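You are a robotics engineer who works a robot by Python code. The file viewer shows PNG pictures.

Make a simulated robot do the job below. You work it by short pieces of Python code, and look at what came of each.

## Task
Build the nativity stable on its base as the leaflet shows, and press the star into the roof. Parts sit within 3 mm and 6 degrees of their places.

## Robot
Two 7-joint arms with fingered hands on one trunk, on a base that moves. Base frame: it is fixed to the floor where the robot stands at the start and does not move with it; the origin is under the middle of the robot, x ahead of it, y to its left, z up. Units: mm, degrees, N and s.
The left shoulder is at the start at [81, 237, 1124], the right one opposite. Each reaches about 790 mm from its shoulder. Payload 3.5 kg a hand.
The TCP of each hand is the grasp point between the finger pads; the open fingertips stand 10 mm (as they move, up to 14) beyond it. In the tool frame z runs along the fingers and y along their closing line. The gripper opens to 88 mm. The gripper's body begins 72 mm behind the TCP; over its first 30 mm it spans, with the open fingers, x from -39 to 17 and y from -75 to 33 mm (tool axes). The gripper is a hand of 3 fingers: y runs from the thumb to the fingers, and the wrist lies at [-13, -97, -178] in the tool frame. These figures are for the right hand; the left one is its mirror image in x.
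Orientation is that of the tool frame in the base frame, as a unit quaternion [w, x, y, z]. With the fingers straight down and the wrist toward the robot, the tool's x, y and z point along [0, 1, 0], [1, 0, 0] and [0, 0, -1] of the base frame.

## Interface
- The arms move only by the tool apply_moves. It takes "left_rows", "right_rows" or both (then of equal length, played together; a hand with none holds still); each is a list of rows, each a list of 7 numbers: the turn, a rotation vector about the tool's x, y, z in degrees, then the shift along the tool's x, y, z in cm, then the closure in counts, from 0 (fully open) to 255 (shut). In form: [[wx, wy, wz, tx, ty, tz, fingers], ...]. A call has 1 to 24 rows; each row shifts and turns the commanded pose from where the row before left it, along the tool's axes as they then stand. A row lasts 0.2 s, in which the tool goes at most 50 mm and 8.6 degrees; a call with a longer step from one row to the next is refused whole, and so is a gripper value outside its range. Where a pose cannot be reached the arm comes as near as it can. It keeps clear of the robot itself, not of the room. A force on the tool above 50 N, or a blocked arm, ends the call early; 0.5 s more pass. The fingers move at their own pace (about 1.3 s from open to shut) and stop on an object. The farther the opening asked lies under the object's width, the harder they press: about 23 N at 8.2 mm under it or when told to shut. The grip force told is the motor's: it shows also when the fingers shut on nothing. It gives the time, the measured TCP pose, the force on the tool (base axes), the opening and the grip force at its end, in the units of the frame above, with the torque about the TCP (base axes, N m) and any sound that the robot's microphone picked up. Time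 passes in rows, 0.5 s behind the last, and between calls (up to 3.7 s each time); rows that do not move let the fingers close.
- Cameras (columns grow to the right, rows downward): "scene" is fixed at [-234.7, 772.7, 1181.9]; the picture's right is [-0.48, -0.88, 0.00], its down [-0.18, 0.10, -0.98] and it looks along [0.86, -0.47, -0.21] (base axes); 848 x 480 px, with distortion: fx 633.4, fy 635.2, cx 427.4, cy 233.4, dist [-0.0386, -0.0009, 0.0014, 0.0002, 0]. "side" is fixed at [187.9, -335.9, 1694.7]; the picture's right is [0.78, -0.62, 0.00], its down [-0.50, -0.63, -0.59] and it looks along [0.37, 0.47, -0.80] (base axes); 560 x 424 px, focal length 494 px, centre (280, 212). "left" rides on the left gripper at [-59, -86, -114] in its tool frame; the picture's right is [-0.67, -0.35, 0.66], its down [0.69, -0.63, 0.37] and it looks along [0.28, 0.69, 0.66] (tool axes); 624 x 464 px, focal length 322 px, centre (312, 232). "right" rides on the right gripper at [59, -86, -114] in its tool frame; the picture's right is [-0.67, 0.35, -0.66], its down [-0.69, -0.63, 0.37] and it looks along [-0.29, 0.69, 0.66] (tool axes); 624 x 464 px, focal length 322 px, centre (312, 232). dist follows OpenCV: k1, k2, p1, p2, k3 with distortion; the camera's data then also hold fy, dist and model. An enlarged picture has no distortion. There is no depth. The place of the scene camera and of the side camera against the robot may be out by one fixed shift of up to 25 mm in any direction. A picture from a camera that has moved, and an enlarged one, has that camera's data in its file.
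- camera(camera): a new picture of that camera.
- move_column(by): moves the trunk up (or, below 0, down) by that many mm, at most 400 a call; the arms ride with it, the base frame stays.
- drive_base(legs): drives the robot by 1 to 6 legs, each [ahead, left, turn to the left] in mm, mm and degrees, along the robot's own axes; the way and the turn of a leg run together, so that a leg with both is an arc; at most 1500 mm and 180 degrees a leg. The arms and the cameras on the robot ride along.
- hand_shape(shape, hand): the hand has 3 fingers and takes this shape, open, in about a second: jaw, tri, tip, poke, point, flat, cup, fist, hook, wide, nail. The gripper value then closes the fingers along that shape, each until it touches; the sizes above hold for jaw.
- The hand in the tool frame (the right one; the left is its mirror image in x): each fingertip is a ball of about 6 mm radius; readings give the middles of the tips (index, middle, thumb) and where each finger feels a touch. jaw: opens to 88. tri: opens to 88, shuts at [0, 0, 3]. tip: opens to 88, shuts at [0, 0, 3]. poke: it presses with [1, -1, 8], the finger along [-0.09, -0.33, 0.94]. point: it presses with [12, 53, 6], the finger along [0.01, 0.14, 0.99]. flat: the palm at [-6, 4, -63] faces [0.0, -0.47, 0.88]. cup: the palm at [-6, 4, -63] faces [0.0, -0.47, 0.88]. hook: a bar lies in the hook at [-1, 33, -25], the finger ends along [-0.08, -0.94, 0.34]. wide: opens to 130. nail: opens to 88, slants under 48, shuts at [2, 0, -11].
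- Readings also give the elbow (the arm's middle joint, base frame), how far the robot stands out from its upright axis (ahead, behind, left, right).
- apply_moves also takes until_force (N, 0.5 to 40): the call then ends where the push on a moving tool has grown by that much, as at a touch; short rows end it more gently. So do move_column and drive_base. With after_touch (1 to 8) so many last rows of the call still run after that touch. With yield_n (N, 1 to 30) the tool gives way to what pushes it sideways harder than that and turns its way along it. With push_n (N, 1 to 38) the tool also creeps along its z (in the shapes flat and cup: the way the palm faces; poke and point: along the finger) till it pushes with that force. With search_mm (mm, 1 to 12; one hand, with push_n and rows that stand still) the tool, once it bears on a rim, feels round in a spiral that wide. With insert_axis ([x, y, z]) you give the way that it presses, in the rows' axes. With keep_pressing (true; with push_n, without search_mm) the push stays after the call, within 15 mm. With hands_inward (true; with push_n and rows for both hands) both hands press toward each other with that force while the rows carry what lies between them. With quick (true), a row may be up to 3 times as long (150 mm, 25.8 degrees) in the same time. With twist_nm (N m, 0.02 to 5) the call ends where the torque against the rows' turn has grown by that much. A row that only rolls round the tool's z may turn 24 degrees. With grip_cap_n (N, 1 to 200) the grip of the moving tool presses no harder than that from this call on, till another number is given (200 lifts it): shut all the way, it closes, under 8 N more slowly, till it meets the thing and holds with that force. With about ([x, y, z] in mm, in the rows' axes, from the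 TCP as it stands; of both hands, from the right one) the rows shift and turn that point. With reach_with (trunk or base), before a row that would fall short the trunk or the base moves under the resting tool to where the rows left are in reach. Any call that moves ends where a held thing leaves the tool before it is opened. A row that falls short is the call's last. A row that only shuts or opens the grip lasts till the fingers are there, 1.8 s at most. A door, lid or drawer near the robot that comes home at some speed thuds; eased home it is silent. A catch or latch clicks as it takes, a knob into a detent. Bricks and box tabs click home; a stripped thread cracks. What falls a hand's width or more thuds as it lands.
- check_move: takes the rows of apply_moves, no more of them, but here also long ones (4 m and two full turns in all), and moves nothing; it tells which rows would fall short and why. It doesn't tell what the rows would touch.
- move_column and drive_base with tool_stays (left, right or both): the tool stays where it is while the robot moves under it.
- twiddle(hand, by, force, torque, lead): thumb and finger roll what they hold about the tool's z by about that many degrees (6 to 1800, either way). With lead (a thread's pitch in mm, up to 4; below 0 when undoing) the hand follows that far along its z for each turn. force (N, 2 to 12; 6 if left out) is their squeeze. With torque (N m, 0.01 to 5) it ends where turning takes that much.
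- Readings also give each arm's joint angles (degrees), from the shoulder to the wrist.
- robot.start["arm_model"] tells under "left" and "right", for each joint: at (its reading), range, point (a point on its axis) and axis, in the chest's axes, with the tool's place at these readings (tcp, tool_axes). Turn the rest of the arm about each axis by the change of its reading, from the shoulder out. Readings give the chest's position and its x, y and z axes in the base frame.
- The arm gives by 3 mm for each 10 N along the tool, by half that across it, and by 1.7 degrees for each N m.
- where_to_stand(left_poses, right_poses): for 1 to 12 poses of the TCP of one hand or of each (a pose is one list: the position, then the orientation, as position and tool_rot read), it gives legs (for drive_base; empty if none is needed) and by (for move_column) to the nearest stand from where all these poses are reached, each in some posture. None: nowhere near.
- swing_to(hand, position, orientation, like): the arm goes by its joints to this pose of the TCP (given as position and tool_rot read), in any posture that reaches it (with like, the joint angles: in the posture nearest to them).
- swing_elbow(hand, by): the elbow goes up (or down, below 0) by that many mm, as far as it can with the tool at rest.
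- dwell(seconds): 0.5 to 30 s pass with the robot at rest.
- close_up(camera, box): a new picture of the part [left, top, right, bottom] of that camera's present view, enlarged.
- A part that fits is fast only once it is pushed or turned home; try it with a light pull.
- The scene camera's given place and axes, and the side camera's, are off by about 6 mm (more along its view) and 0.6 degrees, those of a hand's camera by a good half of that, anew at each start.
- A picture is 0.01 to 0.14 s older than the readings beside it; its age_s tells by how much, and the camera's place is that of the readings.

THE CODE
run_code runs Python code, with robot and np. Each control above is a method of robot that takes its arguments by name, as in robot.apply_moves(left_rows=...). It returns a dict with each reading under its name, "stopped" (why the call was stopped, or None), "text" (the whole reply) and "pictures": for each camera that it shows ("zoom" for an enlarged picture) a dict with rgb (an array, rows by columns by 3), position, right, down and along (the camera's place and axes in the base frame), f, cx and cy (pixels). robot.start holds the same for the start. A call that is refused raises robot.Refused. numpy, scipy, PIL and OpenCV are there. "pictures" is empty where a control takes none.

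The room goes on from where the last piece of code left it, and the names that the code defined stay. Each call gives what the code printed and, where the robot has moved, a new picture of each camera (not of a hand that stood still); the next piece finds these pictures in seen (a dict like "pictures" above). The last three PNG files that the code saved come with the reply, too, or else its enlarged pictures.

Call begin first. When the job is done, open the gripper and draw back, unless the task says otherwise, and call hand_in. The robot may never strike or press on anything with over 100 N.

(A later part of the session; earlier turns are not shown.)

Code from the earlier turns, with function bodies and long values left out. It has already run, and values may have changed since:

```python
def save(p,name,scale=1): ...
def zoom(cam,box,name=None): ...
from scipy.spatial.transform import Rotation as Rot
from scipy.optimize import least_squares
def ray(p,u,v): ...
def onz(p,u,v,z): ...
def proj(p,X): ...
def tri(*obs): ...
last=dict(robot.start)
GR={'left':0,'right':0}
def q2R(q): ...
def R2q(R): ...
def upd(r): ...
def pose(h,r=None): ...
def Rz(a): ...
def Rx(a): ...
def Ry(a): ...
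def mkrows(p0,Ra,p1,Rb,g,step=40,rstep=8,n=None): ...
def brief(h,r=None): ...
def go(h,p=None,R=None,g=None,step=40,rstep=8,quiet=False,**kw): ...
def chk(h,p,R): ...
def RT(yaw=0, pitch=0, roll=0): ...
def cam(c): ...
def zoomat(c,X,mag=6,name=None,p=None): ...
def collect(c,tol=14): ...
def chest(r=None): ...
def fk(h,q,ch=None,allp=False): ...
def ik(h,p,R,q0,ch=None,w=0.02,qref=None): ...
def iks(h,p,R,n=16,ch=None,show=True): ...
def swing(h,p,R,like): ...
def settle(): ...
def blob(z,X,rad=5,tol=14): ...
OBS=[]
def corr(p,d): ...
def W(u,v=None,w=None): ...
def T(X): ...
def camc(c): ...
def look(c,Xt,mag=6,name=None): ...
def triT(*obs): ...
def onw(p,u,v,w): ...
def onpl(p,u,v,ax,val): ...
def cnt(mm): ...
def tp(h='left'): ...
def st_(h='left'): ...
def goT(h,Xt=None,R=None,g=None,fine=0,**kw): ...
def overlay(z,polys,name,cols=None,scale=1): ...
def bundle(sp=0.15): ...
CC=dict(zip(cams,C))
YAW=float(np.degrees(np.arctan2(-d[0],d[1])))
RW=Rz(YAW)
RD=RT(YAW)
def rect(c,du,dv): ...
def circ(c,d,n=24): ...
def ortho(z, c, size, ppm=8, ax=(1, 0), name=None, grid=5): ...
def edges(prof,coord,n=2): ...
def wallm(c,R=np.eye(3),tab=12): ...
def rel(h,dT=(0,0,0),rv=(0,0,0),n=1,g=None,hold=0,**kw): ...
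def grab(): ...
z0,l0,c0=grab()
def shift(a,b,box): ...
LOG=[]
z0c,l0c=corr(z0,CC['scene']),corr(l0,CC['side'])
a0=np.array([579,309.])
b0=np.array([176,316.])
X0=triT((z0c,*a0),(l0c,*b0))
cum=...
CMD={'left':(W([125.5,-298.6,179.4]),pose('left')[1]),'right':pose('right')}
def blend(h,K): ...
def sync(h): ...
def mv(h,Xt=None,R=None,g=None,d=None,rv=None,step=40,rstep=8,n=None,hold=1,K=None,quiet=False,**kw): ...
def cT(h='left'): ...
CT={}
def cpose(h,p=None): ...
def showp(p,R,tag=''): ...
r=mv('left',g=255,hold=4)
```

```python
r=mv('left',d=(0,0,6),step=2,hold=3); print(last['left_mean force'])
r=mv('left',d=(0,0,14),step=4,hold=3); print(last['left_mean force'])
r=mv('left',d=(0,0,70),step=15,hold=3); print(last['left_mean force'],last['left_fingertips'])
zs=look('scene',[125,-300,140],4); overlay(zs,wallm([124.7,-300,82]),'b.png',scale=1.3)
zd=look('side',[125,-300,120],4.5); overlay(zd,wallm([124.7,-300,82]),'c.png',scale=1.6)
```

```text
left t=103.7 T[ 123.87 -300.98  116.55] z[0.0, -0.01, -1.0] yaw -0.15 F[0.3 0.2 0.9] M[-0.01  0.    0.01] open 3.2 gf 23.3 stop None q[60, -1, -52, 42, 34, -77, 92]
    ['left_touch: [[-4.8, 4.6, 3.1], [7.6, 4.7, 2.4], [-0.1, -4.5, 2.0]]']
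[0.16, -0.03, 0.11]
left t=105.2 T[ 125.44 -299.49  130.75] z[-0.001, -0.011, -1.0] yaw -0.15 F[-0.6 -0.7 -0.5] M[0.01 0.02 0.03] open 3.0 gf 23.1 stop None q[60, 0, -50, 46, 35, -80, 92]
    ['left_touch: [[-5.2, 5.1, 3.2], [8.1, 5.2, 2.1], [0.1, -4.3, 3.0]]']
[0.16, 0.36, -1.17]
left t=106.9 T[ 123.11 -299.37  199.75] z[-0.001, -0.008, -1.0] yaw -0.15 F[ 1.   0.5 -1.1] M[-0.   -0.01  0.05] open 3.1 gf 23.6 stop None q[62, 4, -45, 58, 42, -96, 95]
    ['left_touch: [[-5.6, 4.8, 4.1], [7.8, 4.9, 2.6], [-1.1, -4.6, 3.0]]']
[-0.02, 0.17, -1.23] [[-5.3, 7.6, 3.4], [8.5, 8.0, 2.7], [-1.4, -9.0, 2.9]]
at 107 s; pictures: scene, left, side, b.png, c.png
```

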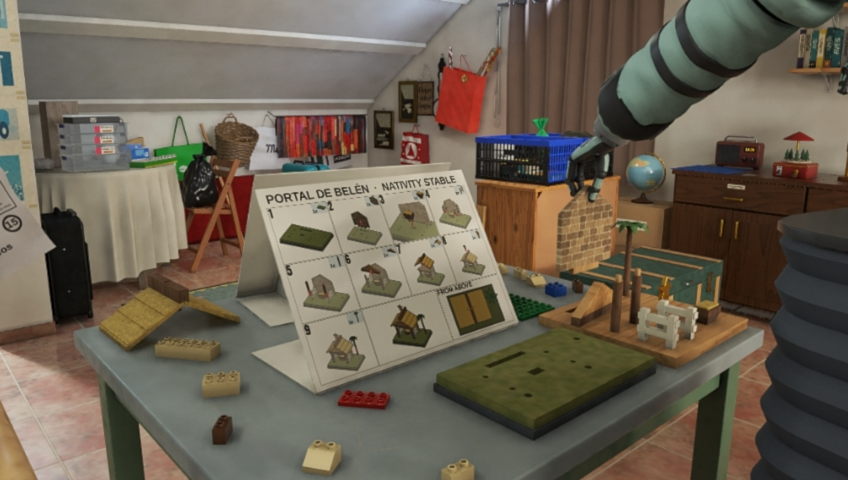

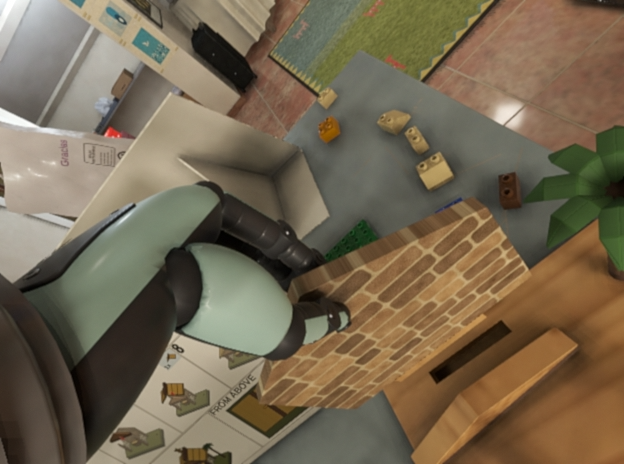

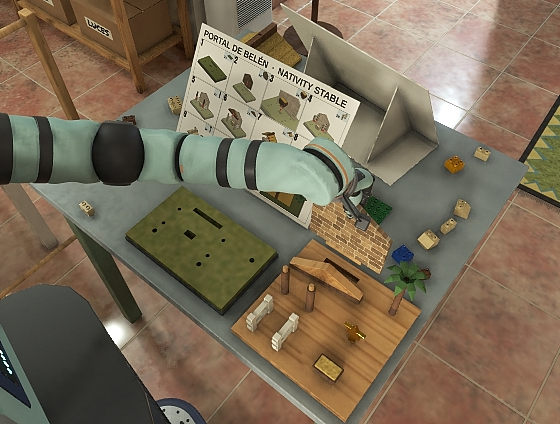

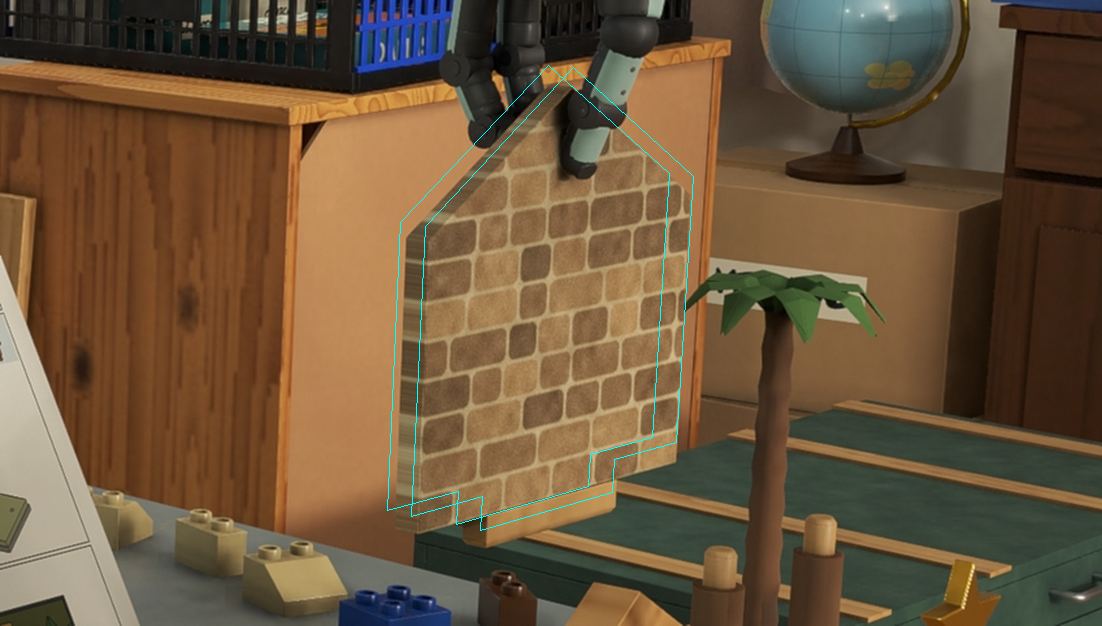

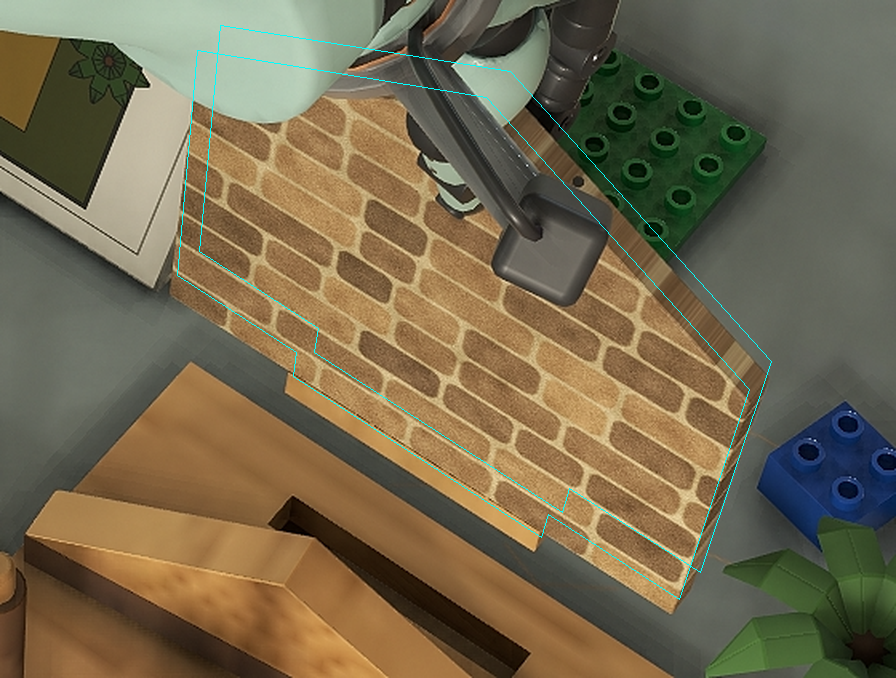

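```python
def inhand(box=(380,190,560,324)): return zoom('left',list(box))
i0=inhand()
r=mv('left',[110,-120,200],step=30,hold=0); r=mv('left',[45,0,170],step=30,hold=2)
i1=inhand(); print(shift(i0,i1,(150,150,330,300)),i0['f'])
save(i0,'a.png');
zs=look('scene',[45,0,50],3.5); overlay(zs,wallm([45,0,45]),'b.png',scale=1.3)
zd=look('side',[45,0,50],4.5); overlay(zd,wallm([45,0,45]),'c.png',scale=1.6)
```

```text
left t=108.9 T[ 108.88 -120.07  200.95] z[-0.001, -0.011, -1.0] yaw -0.15 F[-0.9  0.3 -2.1] M[ 0.02 -0.    0.02] open 3.2 gf 23.4 stop None q[41, 29, -37, 96, 50, -106, 92]
    ['left_touch: [[-5.7, 4.1, 3.1], [8.8, 3.8, 3.1], [-1.8, -4.7, 3.3]]']
left t=110.7 T[ 46.52   0.5  168.45] z[-0.001, -0.011, -1.0] yaw -0.15 F[ 0.2  0.3 -0.9] M[ 0.06  0.03 -0.02] open 2.8 gf 22.9 stop None q[21, 47, -31, 117, 50, -98, 90]
    ['left_touch: [[-4.6, 4.4, 3.1], [9.4, 4.5, 3.3], [-1.1, -4.7, 3.3]]']
[-6.39 -0.06] 1116.4
at 111 s; pictures: scene, left, side, a.png, b.png, c.png
```

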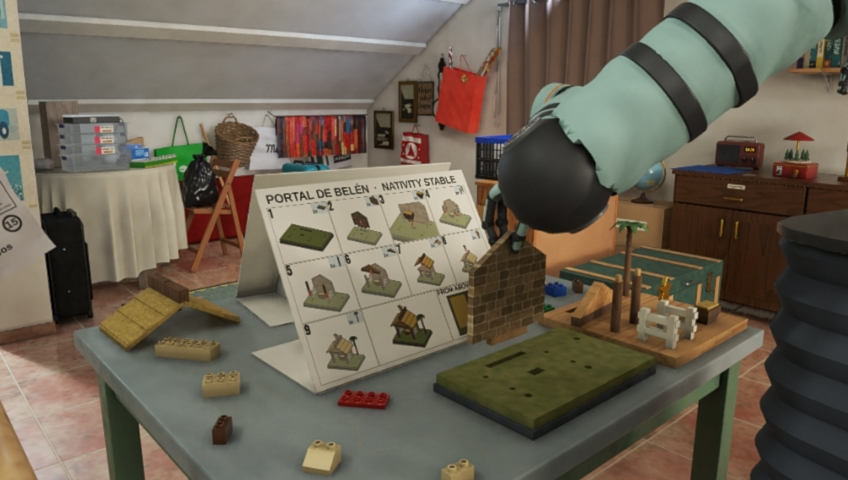

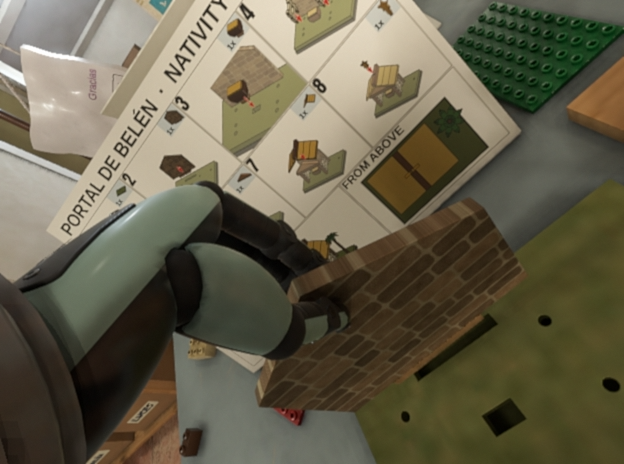

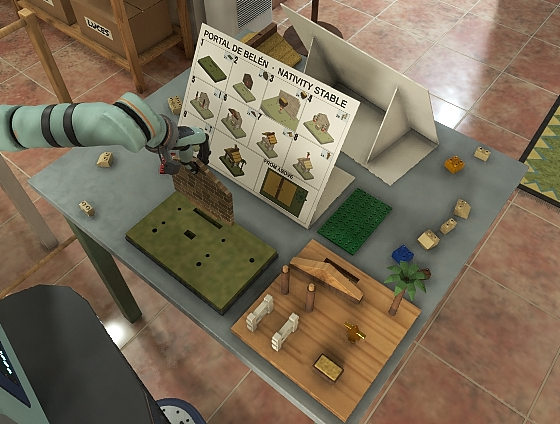

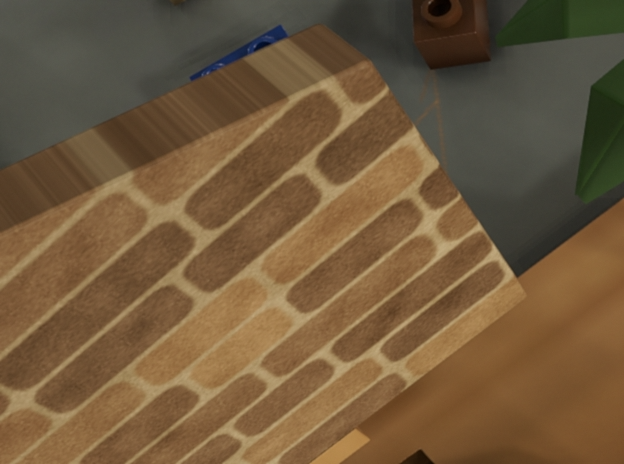

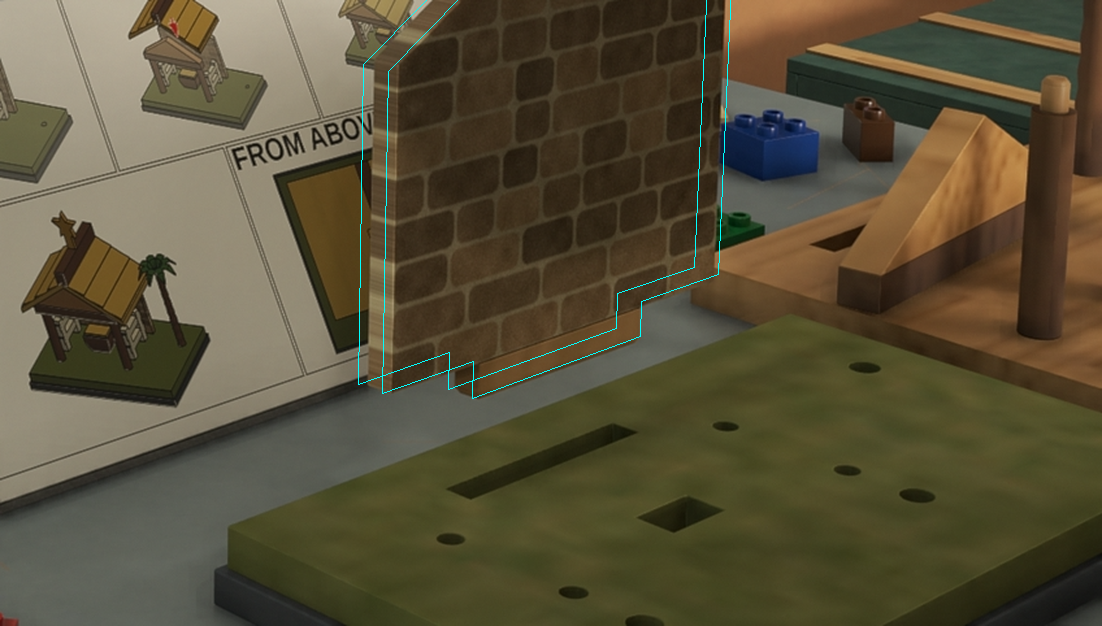

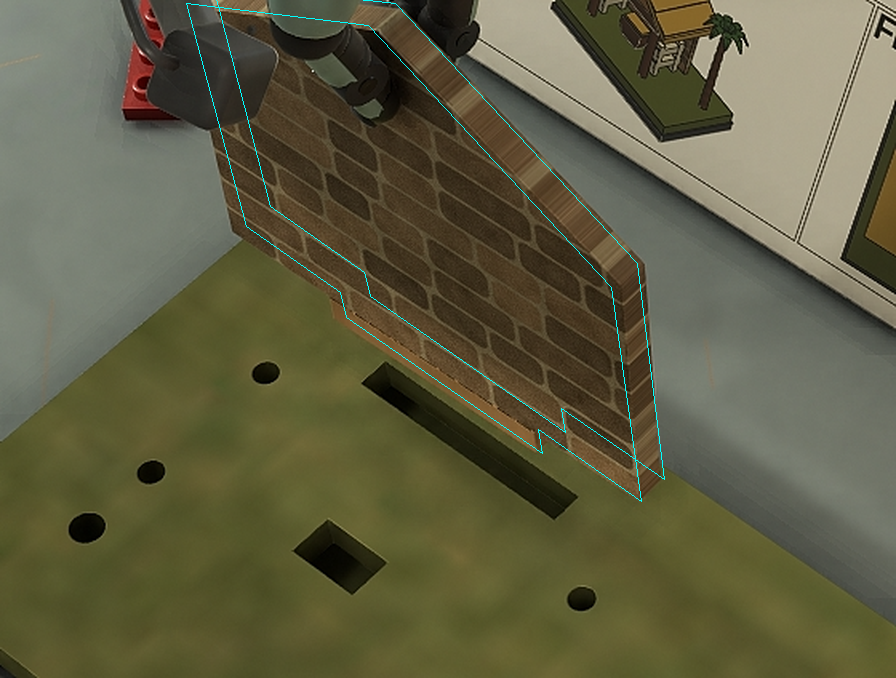

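```python
def fitpose(obs,c0,prior=None):
    # obs: (picture, model point, (u,v), scale)
    def f(x):
        R=Rot.from_rotvec(np.radians(x[3:])).as_matrix(); o=[]
        for z,m,uv,sc in obs:
            X=W(R@np.array(m,float)+x[:3]); o.append((proj(z,X)-np.array(uv)/sc)*np.linalg.norm(X-z['position'])/z['f'])
        if prior is not None: o.append(x[3:]*np.array(prior))
        return np.concatenate(o)
    s=least_squares(f,np.r_[c0,0,0,0.]); print('pose',s.x,'res',s.fun.round(1)); return s.x
x=fitpose([(zs,(-4.5,80,0),(391,394),1.3),(zs,(-4.5,-80,0),(716,273),1.3),(zs,(-4.5,80,99.5),(398,69),1.3),(zs,(4.5,80,0),(369,386),1.3),
 (zd,(-4.5,80,0),(233,232),1.6),(zd,(-4.5,-80,0),(641,501),1.6),(zd,(-4.5,-80,99.5),(617,291),1.6),(zd,(4.5,-80,99.5),(644,266),1.6),(zd,(4.5,-80,0),(664,479),1.6)],[45,0,45])
def align(h,x,ref,target,Rt=np.eye(3),**kw):
    # move so that the part (pose x; model point ref) gets orientation Rt with ref at target
    Rp=Rot.from_rotvec(np.radians(x[3:])).as_matrix(); now=Rp@np.array(ref,float)+x[:3]
    dR=Rt@Rp.T; p,R=CMD[h]
    newT=np.array(target,float)+dR@(T(p)-now)
    return mv(h,newT,RW@dR@RW.T@R,**kw)
r=align('left',x,(0,0,0),(45,0,22),step=10,hold=2,K=0)
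zs=look('scene',[45,0,25],6,'a.png'); zd=look('side',[45,0,25],6); save(zd,'b.png',1.6)
```

```text
pose [42.87  0.39 45.2   0.75  0.28  1.76] res [ 0.2 -0.1  0.   1.2  0.6 -0.5  0.1 -0.1  0.7  0.   0.5 -0.1  0.2 -1.2 -1.  -0.2 -0.3  0.3]
left t=112.1 T[ 46.44   0.62 147.25] z[0.005, -0.014, -1.0] yaw -1.61 F[ 0.1 -0.4 -1.6] M[-0.01 -0.02  0.05] open 2.2 gf 23.3 stop None q[19, 47, -33, 114, 46, -92, 86]
    ['left_touch: [[-5.7, 4.6, 3.5], [10.0, 5.8, 3.4], [0.1, -5.1, 3.1]]']
at 112 s; pictures: scene, left, side, a.png, b.png
```

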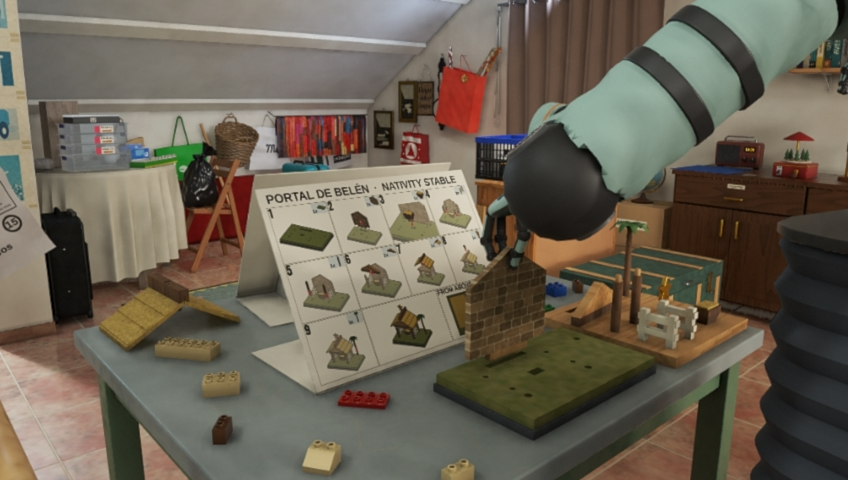

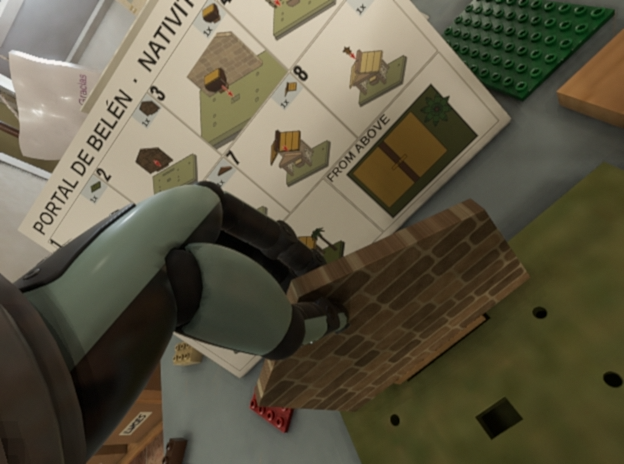

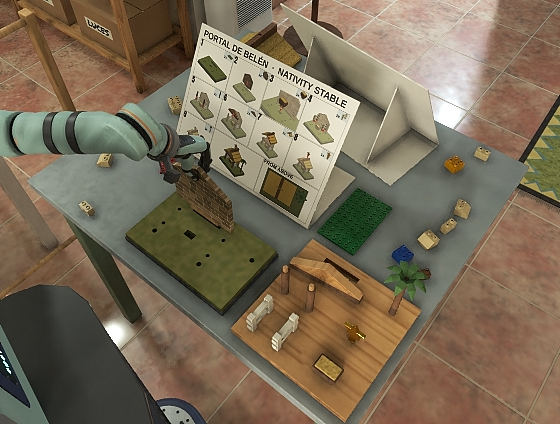

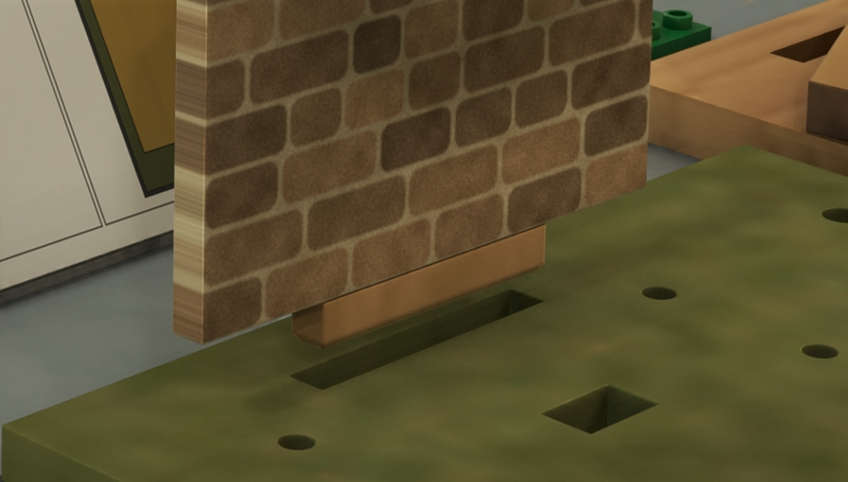

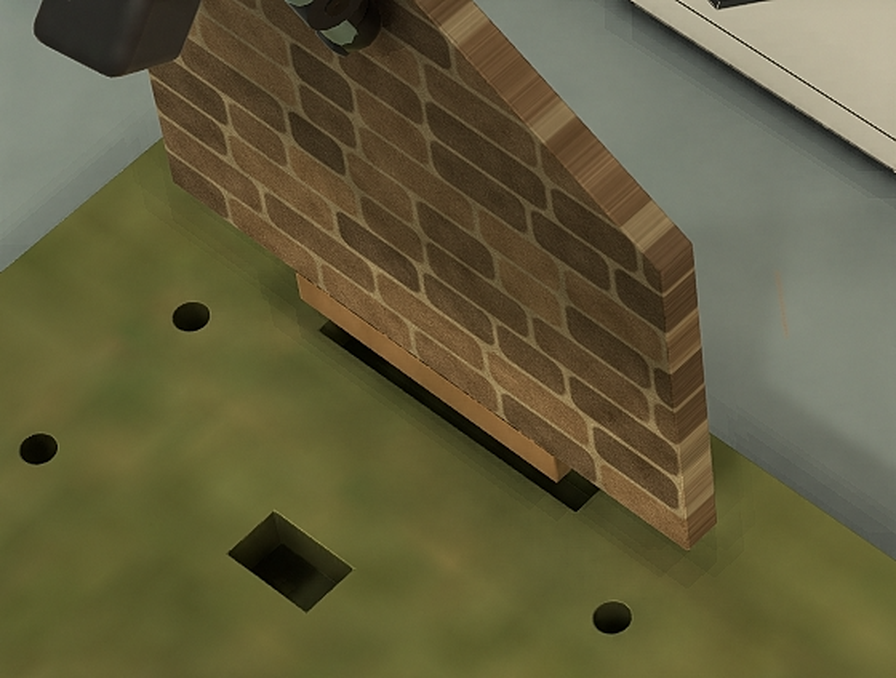

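```python
for k,a,b in [('tabL',(324,302),(295,274)),('tabR',(545,225),(553,456)),('wL',(203,344),(173,181)),('wR',(646,186),(688,550)),('slotL',(323,389),(318,331)),('slotR',(544,301),(578,512)),('tabLb',(324,345),(301,299)),('tabRb',(544,265),(557,481))]:
    print(k,triT((zs,*a),(zd,b[0]/1.6,b[1]/1.6)))
x=fitpose([(zs,(-4.5,80,0),(203,344),1),(zs,(-4.5,-80,0),(646,186),1),(zs,(4.5,80,0),(174,333),1),(zs,(-5,40,0),(324,302),1),(zs,(-5,-40,0),(545,225),1),
 (zd,(-4.5,80,0),(173,181),1.6),(zd,(-4.5,-80,0),(688,550),1.6),(zd,(4.5,-80,0),(717,520),1.6),(zd,(-4.5,-80,99.5),(661,274),1.6),(zd,(4.5,-80,99.5),(692,243),1.6),(zd,(-5,40,0),(295,274),1.6),(zd,(-5,-40,0),(553,456),1.6)],[45,0,22])
```

```text
tabL (array([38.19, 41.68, 22.29]), [0.3, 0.3])
tabR (array([ 38.24, -37.88,  20.96]), [0.1, 0.1])
wL (array([38.82, 81.6 , 23.24]), [0.1, 0.1])
wR (array([ 38.4 , -77.87,  21.03]), [0.0, 0.0])
slotL (array([39.47, 40.15,  0.02]), [0.1, 0.1])
slotR (array([ 40.04, -40.88,  -0.3 ]), [0.1, 0.1])
tabLb (array([38.11, 41.89, 12.03]), [0.1, 0.1])
tabRb (array([ 38.16, -37.68,  10.75]), [0.3, 0.3])
pose [43.18  1.89 21.9   0.79  0.95  0.02] res [-0.2  0.2 -0.2 -0.  -0.1  0.2  0.1  0.1  0.1 -0.5 -0.3  0.1  0.4  0.   0.1  0.8  0.  -0.4 -0.1  0.4 -0.1 -0.6  0.1 -0.1]
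at 112 s; pictures: none, as the robot has not moved
```

```python
r=align('left',x,(0,0,0),(45,0,15),step=3,hold=3,K=0)
zs=look('scene',[45,0,25],6,'a.png'); zd=look('side',[45,0,25],6); save(zd,'b.png',1.6)
zl=look('left',[40,0,5],2.5); save(zl,'c.png',1.4)
```

```text
left t=113.5 T[ 47.71   0.33 141.25] z[0.023, -0.03, -0.999] yaw -1.59 F[ 0.3  0.4 -1.4] M[0.   0.01 0.  ] open 2.2 gf 22.4 stop None q[18, 47, -33, 114, 43, -89, 86]
    ['left_touch: [[-4.8, 4.3, 2.9], [10.4, 4.8, 3.4], [-0.1, -4.8, 3.0]]']
at 114 s; pictures: scene, left, side, a.png, b.png, c.png
```

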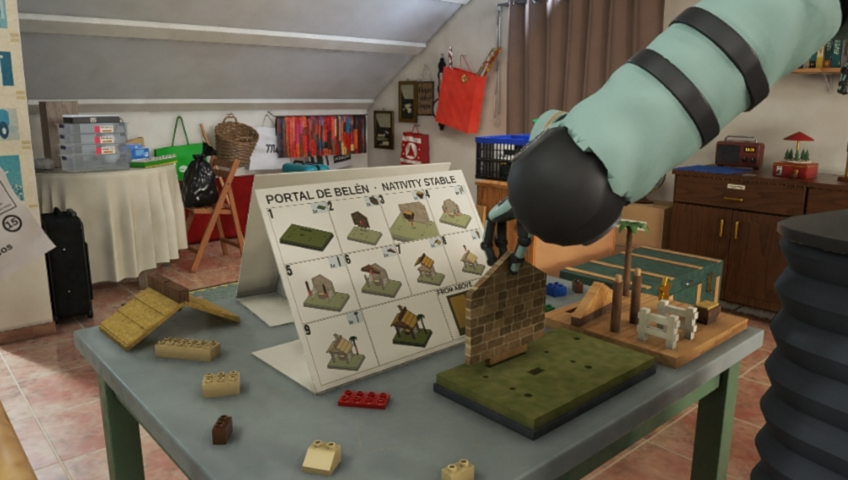

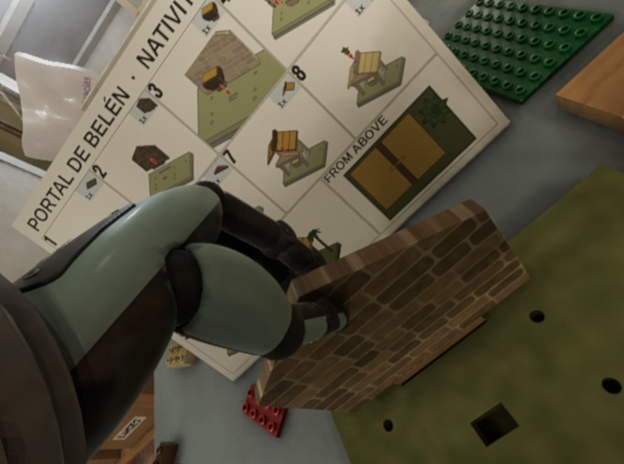

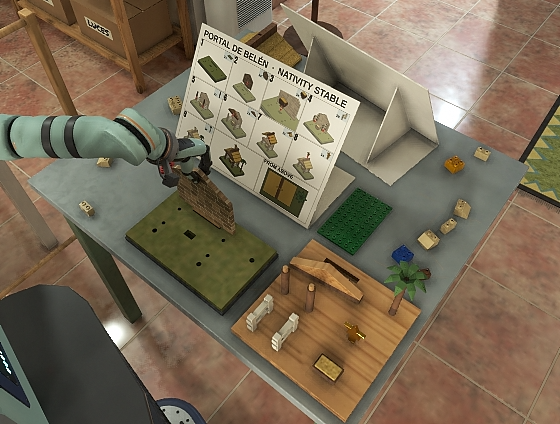

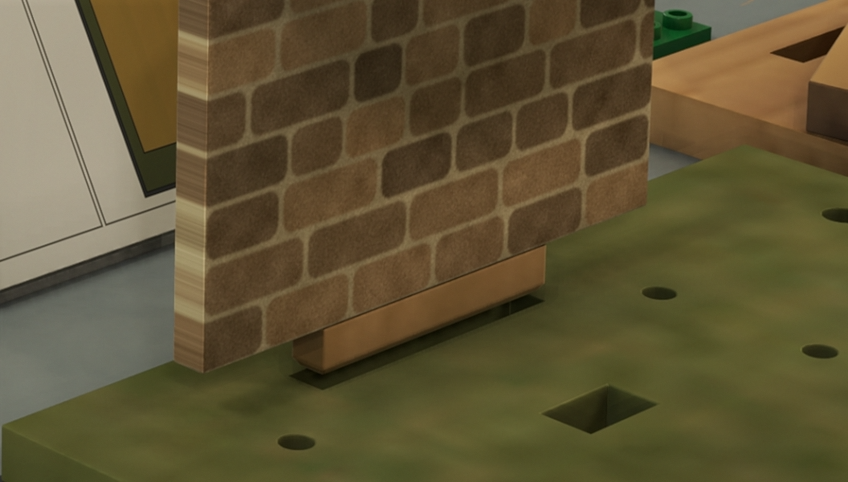

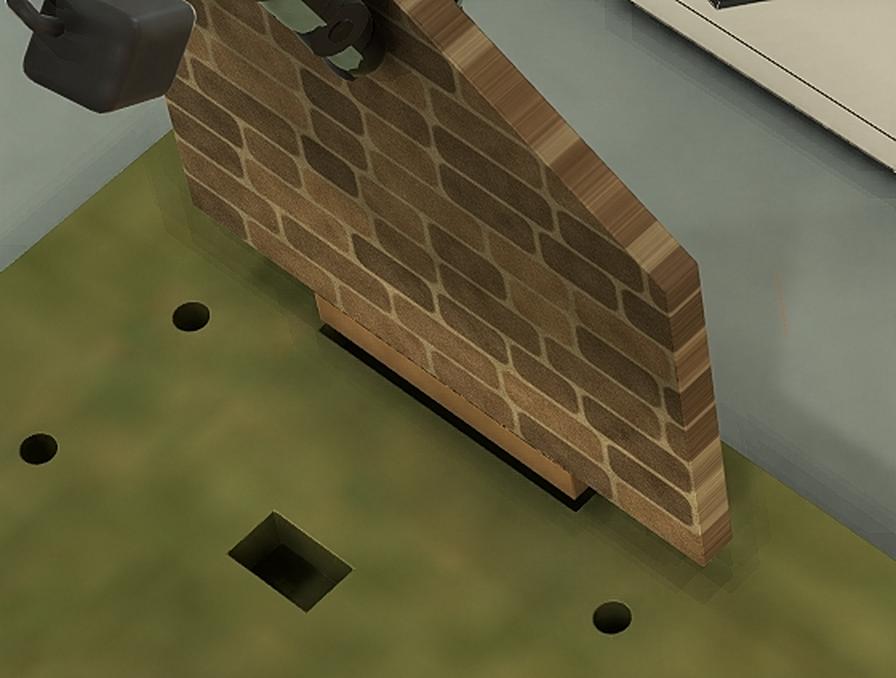

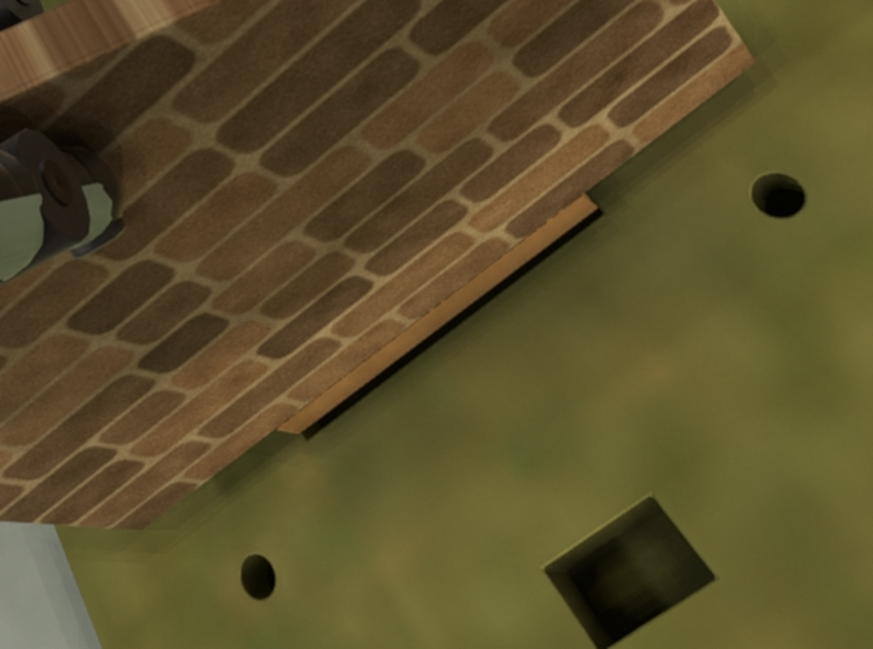

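```python
x=fitpose([(zs,(-4.5,80,0),(204,372),1),(zs,(-4.5,-80,0),(647,206),1),(zs,(4.5,80,0),(175,361),1),(zs,(-5,40,0),(325,329),1),(zs,(-5,-40,0),(546,246),1),
 (zd,(-4.5,80,0),(193,203),1.6),(zd,(-4.5,-80,0),(704,567),1.6),(zd,(4.5,-80,0),(732,537),1.6),(zd,(-4.5,-80,99.5),(667,293),1.6),(zd,(4.5,-80,99.5),(698,263),1.6),(zd,(-5,40,0),(315,294),1.6),(zd,(-5,-40,0),(571,474),1.6)],[45,0,15])
d=np.array([44.9,0])-x[:2]
if np.abs(d).max()<1.5:
    r=mv('left',d=(d[0],d[1],0),hold=2,K=0); c0=cT()
    r=mv('left',d=(0,0,-17),step=1.5,hold=0,until_force=4); print(c0,cT())
    zs=look('scene',[45,0,25],6,'a.png'); zd=look('side',[45,0,25],6); save(zd,'b.png',1.6)
```

```text
pose [44.99 -0.71 14.76 -0.07  0.14 -0.23] res [-0.3  0.4 -0.3 -0.4 -0.1  0.2 -0.1 -0.1 -0.  -0.6 -0.2  0.2  0.3  0.   0.2  0.8  0.2 -0.1  0.   0.4 -0.3 -0.4 -0.2 -0. ]
left t=114.2 T[ 47.8    0.3  141.35] z[0.026, -0.03, -0.999] yaw -1.59 F[-0.2 -1.2 -0.9] M[ 0.02 -0.    0.  ] open 2.1 gf 23.7 stop None q[18, 47, -33, 114, 43, -89, 86]
    ['left_touch: [[-4.4, 4.7, 3.0], [10.0, 4.9, 3.5], [0.2, -4.9, 3.1]]']
left t=117.4 T[ 46.77   2.08 124.75] z[0.026, -0.03, -0.999] yaw -1.43 F[ 0.4  0.5 -1.1] M[0.01 0.02 0.06] open 2.2 gf 23.1 stop stopped in row 12 (left hand): the force on the tool changed by as much as was asked; the commanded pose now lies on the row's line, as far along as the tool got q[17, 46, -34, 112, 40, -86, 85]
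    ['left_touch: [[-4.3, 5.0, 3.8], [7.9, 4.6, 2.6], [0.7, -4.3, 2.8]]']
[ 46.98   1.92 139.18] [ 46.77   2.08 124.75]
at 117 s; pictures: scene, left, side, a.png, b.png
```

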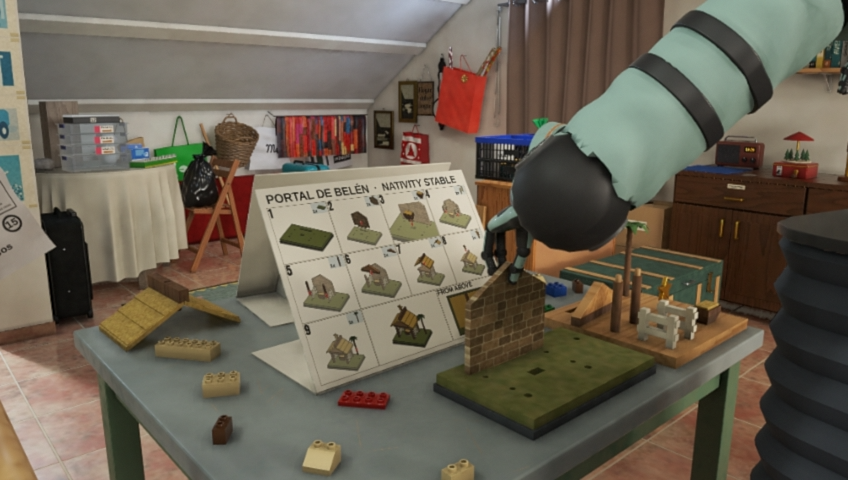

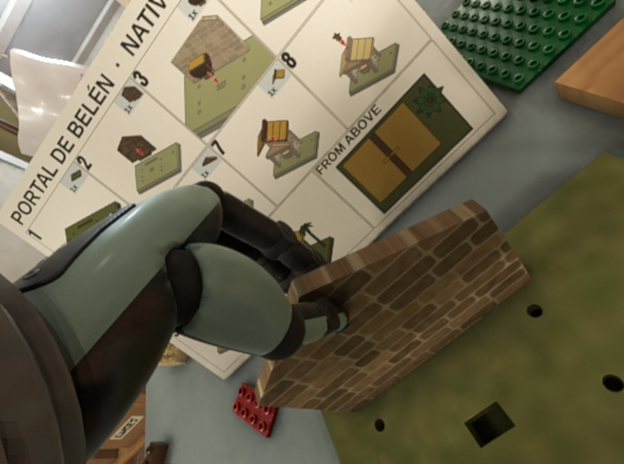

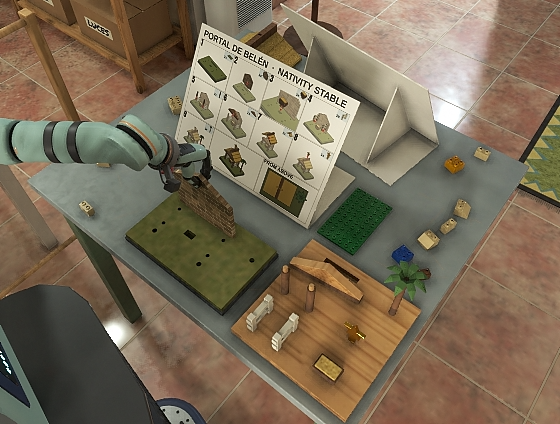

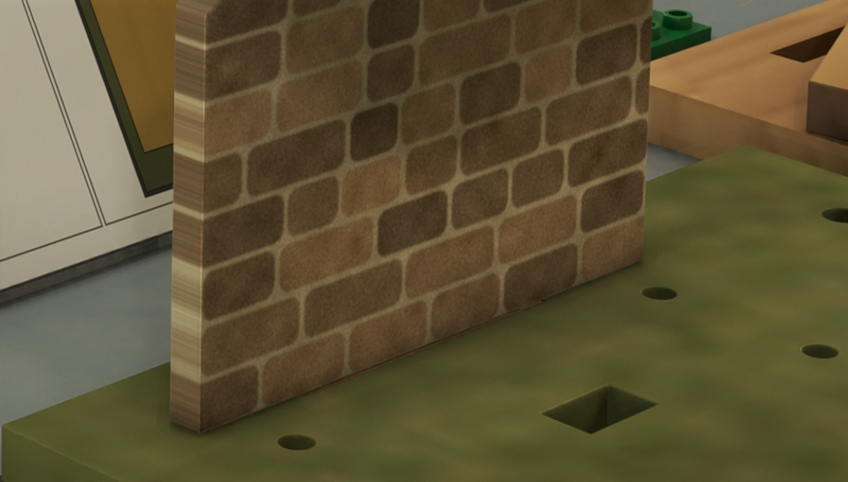

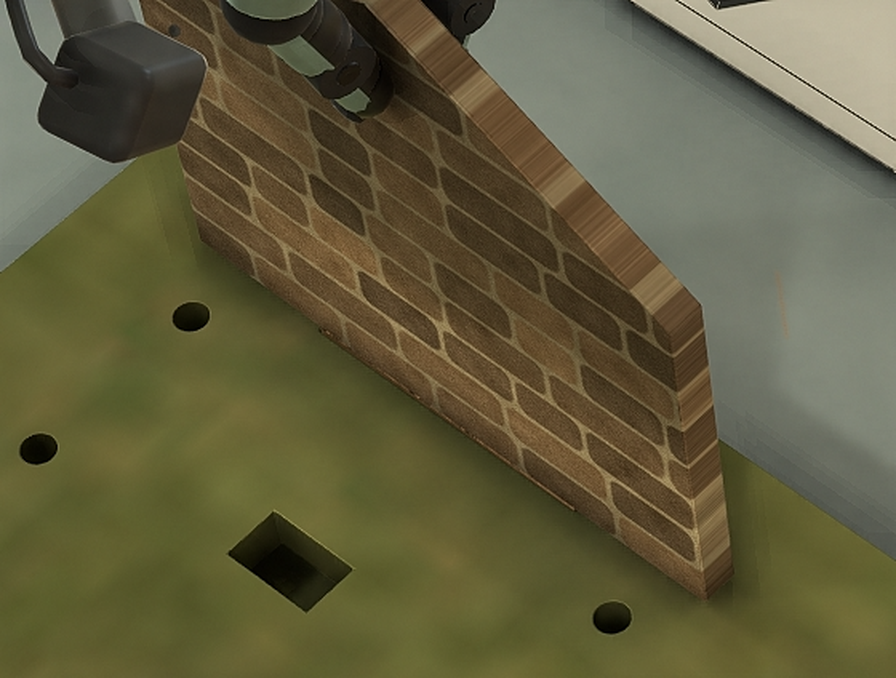

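```python
x=fitpose([(zs,(-4.5,80,0),(201,432),1),(zs,(-4.5,-80,0),(643,261),1),(zs,(4.5,80,0),(171,420),1),(zs,(-4.5,80,99.5),(208,14),1),
 (zd,(-4.5,80,0),(201,239),1.6),(zd,(-4.5,-80,0),(706,599),1.6),(zd,(4.5,-80,0),(734,571),1.6),(zd,(-4.5,-80,99.5),(670,335),1.6),(zd,(4.5,-80,99.5),(701,305),1.6)],[45,0,0])
r=mv('left',d=(0,0,-1),hold=3,K=0); print(last['left_mean force'])
r=mv('left',g=cnt(40),hold=3,K=0)
r=mv('left',d=(0,0,70),step=15)
zs=look('scene',[45,0,60],3.5); overlay(zs,wallm([45,0,0]),'b.png',scale=1.2)
```

```text
pose [44.96  0.21  0.66  0.07 -0.04 -0.16] res [-0.4  0.1 -0.5 -0.7  0.  -0.  -0.1  0.  -0.5 -0.   0.3  0.4  0.1  0.7  0.1 -0.2 -0.2  0.3]
left t=118.3 T[ 46.68   2.1  124.65] z[0.026, -0.03, -0.999] yaw -1.43 F[-0.2 -0.3  0.2] M[ 0.02 -0.05 -0.01] open 2.2 gf 22.6 stop None q[17, 46, -34, 112, 40, -86, 85]
    ['left_touch: [[-5.1, 4.6, 4.0], [7.8, 4.8, 3.0], [-0.7, -4.3, 3.4]]']
[0.01, 0.31, 0.55]
left t=120.5 T[ 47.42   1.31 123.85] z[0.026, -0.03, -0.999] yaw -1.59 F[ 0.1  0.2 -0.4] M[ 0.02 -0.01  0.  ] open 39.1 gf 0.0 stop None q[17, 46, -34, 112, 40, -85, 85]
left t=121.9 T[ 46.69   2.61 194.15] z[0.026, -0.03, -0.999] yaw -1.59 F[-0.5 -0.3  0.7] M[ 0.01 -0.   -0.04] open 39.4 gf 0.0 stop None q[21, 49, -28, 120, 53, -99, 88]
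at 122 s; pictures: scene, left, side, b.png
```

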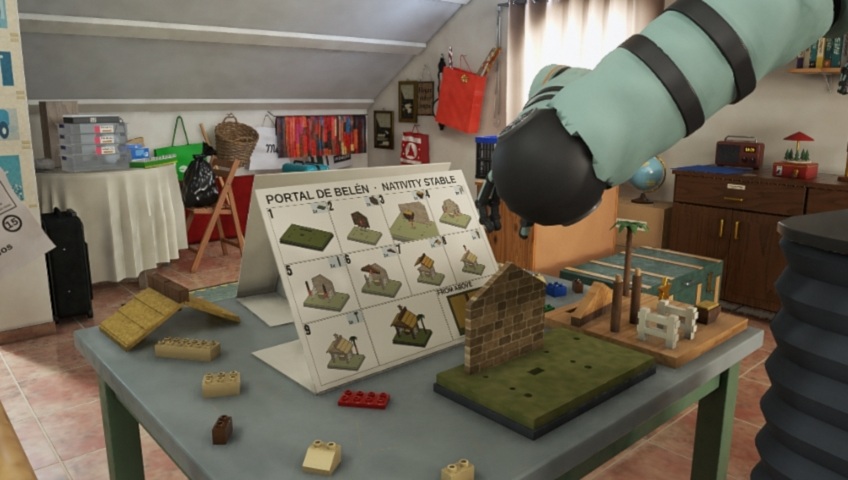

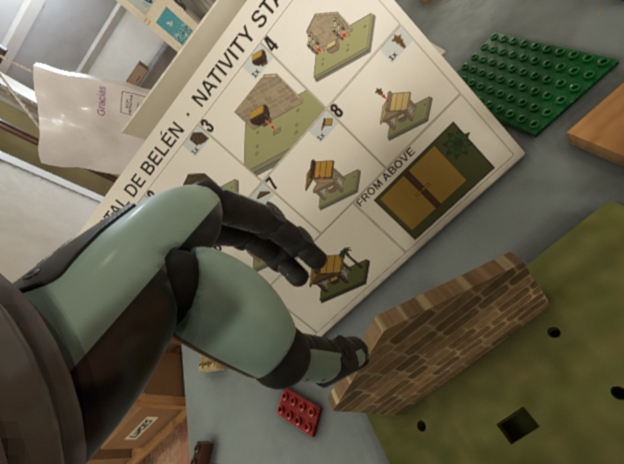

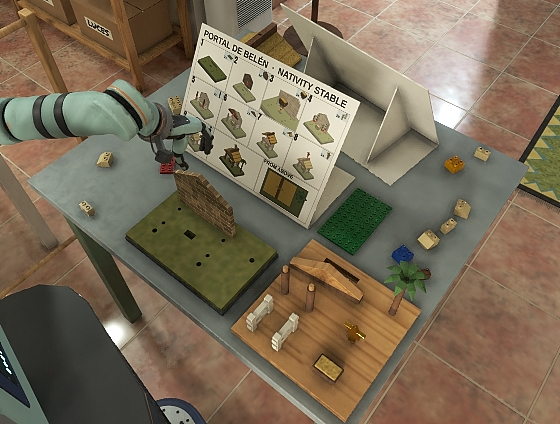

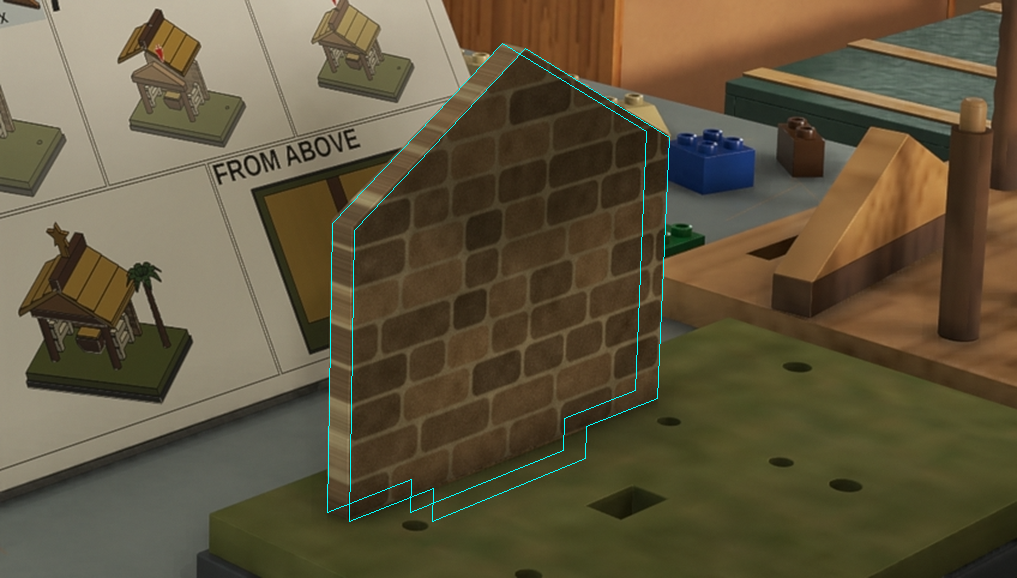

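```python
RS=RT(YAW-90)
print((RW.T@RS).round(2))
for Xt in([-65,-400,12],[-65,-400,90],[-10,0,22],[-10,0,100],[-60,-240,30],[0,66,38],[0,-66,38]):
    print(Xt); iks('left',W(Xt),RS,n=10)
zd=look('side',[-65,-400,10],6); save(zd,'a.png',1.4)
zs=look('scene',[-65,-400,10],6,'b.png')
```

```text
[[ 1.  0.  0.]
 [ 0. -1.  0.]
 [ 0.  0. -1.]]
[-65, -400, 12]
   [ 60.  -9. -86.  29. -88.  33. 127.] mg 14 elbow [ 252.  121. 1144.]
   [ 56. -10. -71.  29.  93. -39. -34.] mg 13 elbow [ 243.  122. 1132.]
[-65, -400, 90]
   [ 61.   3. -74.  57.  83. -47.  -5.] mg 26 elbow [ 280.  178. 1154.]
   [  61.    3.  -74.   57. -122.   47.  150.] mg 22 elbow [ 280.  178. 1154.]
[-10, 0, 22]
   [ 38.  57. -73.  83. -79.  39.  98.] mg 61 elbow [ 183.  460. 1176.]
   [ 13.  36. -22.  82.  95. -78. -48.] mg 59 elbow [ 106.  403. 1067.]
   [ 10.  20.  -2.  82.  86. -97. -48.] mg 43 elbow [  94.  341. 1031.]
   [  73.   50. -132.   82. -143.  -24. -138.] mg 15 elbow [ 278.  404. 1266.]
   [ 23. -13.  47.  82. 144. 129.  24.] mg 10 elbow [ 142.  182. 1036.]
[-10, 0, 100]
   [ 16.  48. -27.  96. 102. -78. -35.] mg 48 elbow [ 115.  449. 1110.]
   [ 45.  67. -75.  97. -82.  40. 109.] mg 47 elbow [ 181.  486. 1231.]
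   [  13.    6.   16.   96.   90. -132.  -30.] mg 29 elbow [ 107.  278. 1019.]
   [ 18.  -6.  31.  96. 146. 148.  29.] mg 16 elbow [ 128.  216. 1024.]
   [  87.   57. -139.   96. -144.  -21. -134.] mg 8 elbow [ 275.  415. 1340.]
[-60, -240, 30]
   [ 37.  23. -60.  80.  75. -54. -15.] mg 46 elbow [ 213.  314. 1084.]
   [ 30.  18. -48.  79.  71. -63. -19.] mg 41 elbow [ 185.  297. 1058.]
   [ 24.  11. -37.  79.  67. -73. -24.] mg 34 elbow [ 157.  269. 1038.]
   [  38.   24.  -62.   80. -132.   52.  138.] mg 32 elbow [ 218.  317. 1089.]
   [  77.   22. -122.   80. -133.    2. -141.] mg 25 elbow [ 323.  262. 1239.]
   [ 14. -22.   6.  78. 164.  96.  74.] mg 0 elbow [ 100.  124. 1039.]
[0, 66, 38]
   [ 34.  64. -68.  81. -72.  46.  84.] mg 63 elbow [ 158.  485. 1192.]
   [ 11.  39. -13.  80. 102. -87. -53.] mg 62 elbow [  93.  421. 1075.]
   [ 31.  -9.  62.  81. 128. 142.   5.] mg 14 elbow [ 175.  203. 1048.]
   [  61.  -11.  113.   81.    6. -126. -106.] mg 12 elbow [ 267.  169. 1139.]
   [  73.   57. -135.   81. -147.  -33. -133.] mg 12 elbow [ 258.  434. 1282.]
[0, -66, 38]
   [ 46.  51. -79.  83. -85.  36. 112.] mg 60 elbow [ 220.  431. 1179.]
   [ 21.  34. -31.  82.  92. -74. -40.] mg 57 elbow [ 143.  387. 1072.]
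   [ 15.  15.  -6.  82.  81. -97. -41.] mg 38 elbow [ 119.  311. 1029.]
   [  78.   43. -133.   83. -139.  -19. -135.] mg 14 elbow [ 303.  364. 1276.]
   [ 22. -15.  35.  82. 152. 122.  40.] mg 8 elbow [ 139.  171. 1037.]
at 122 s; pictures: a.png, b.png
```

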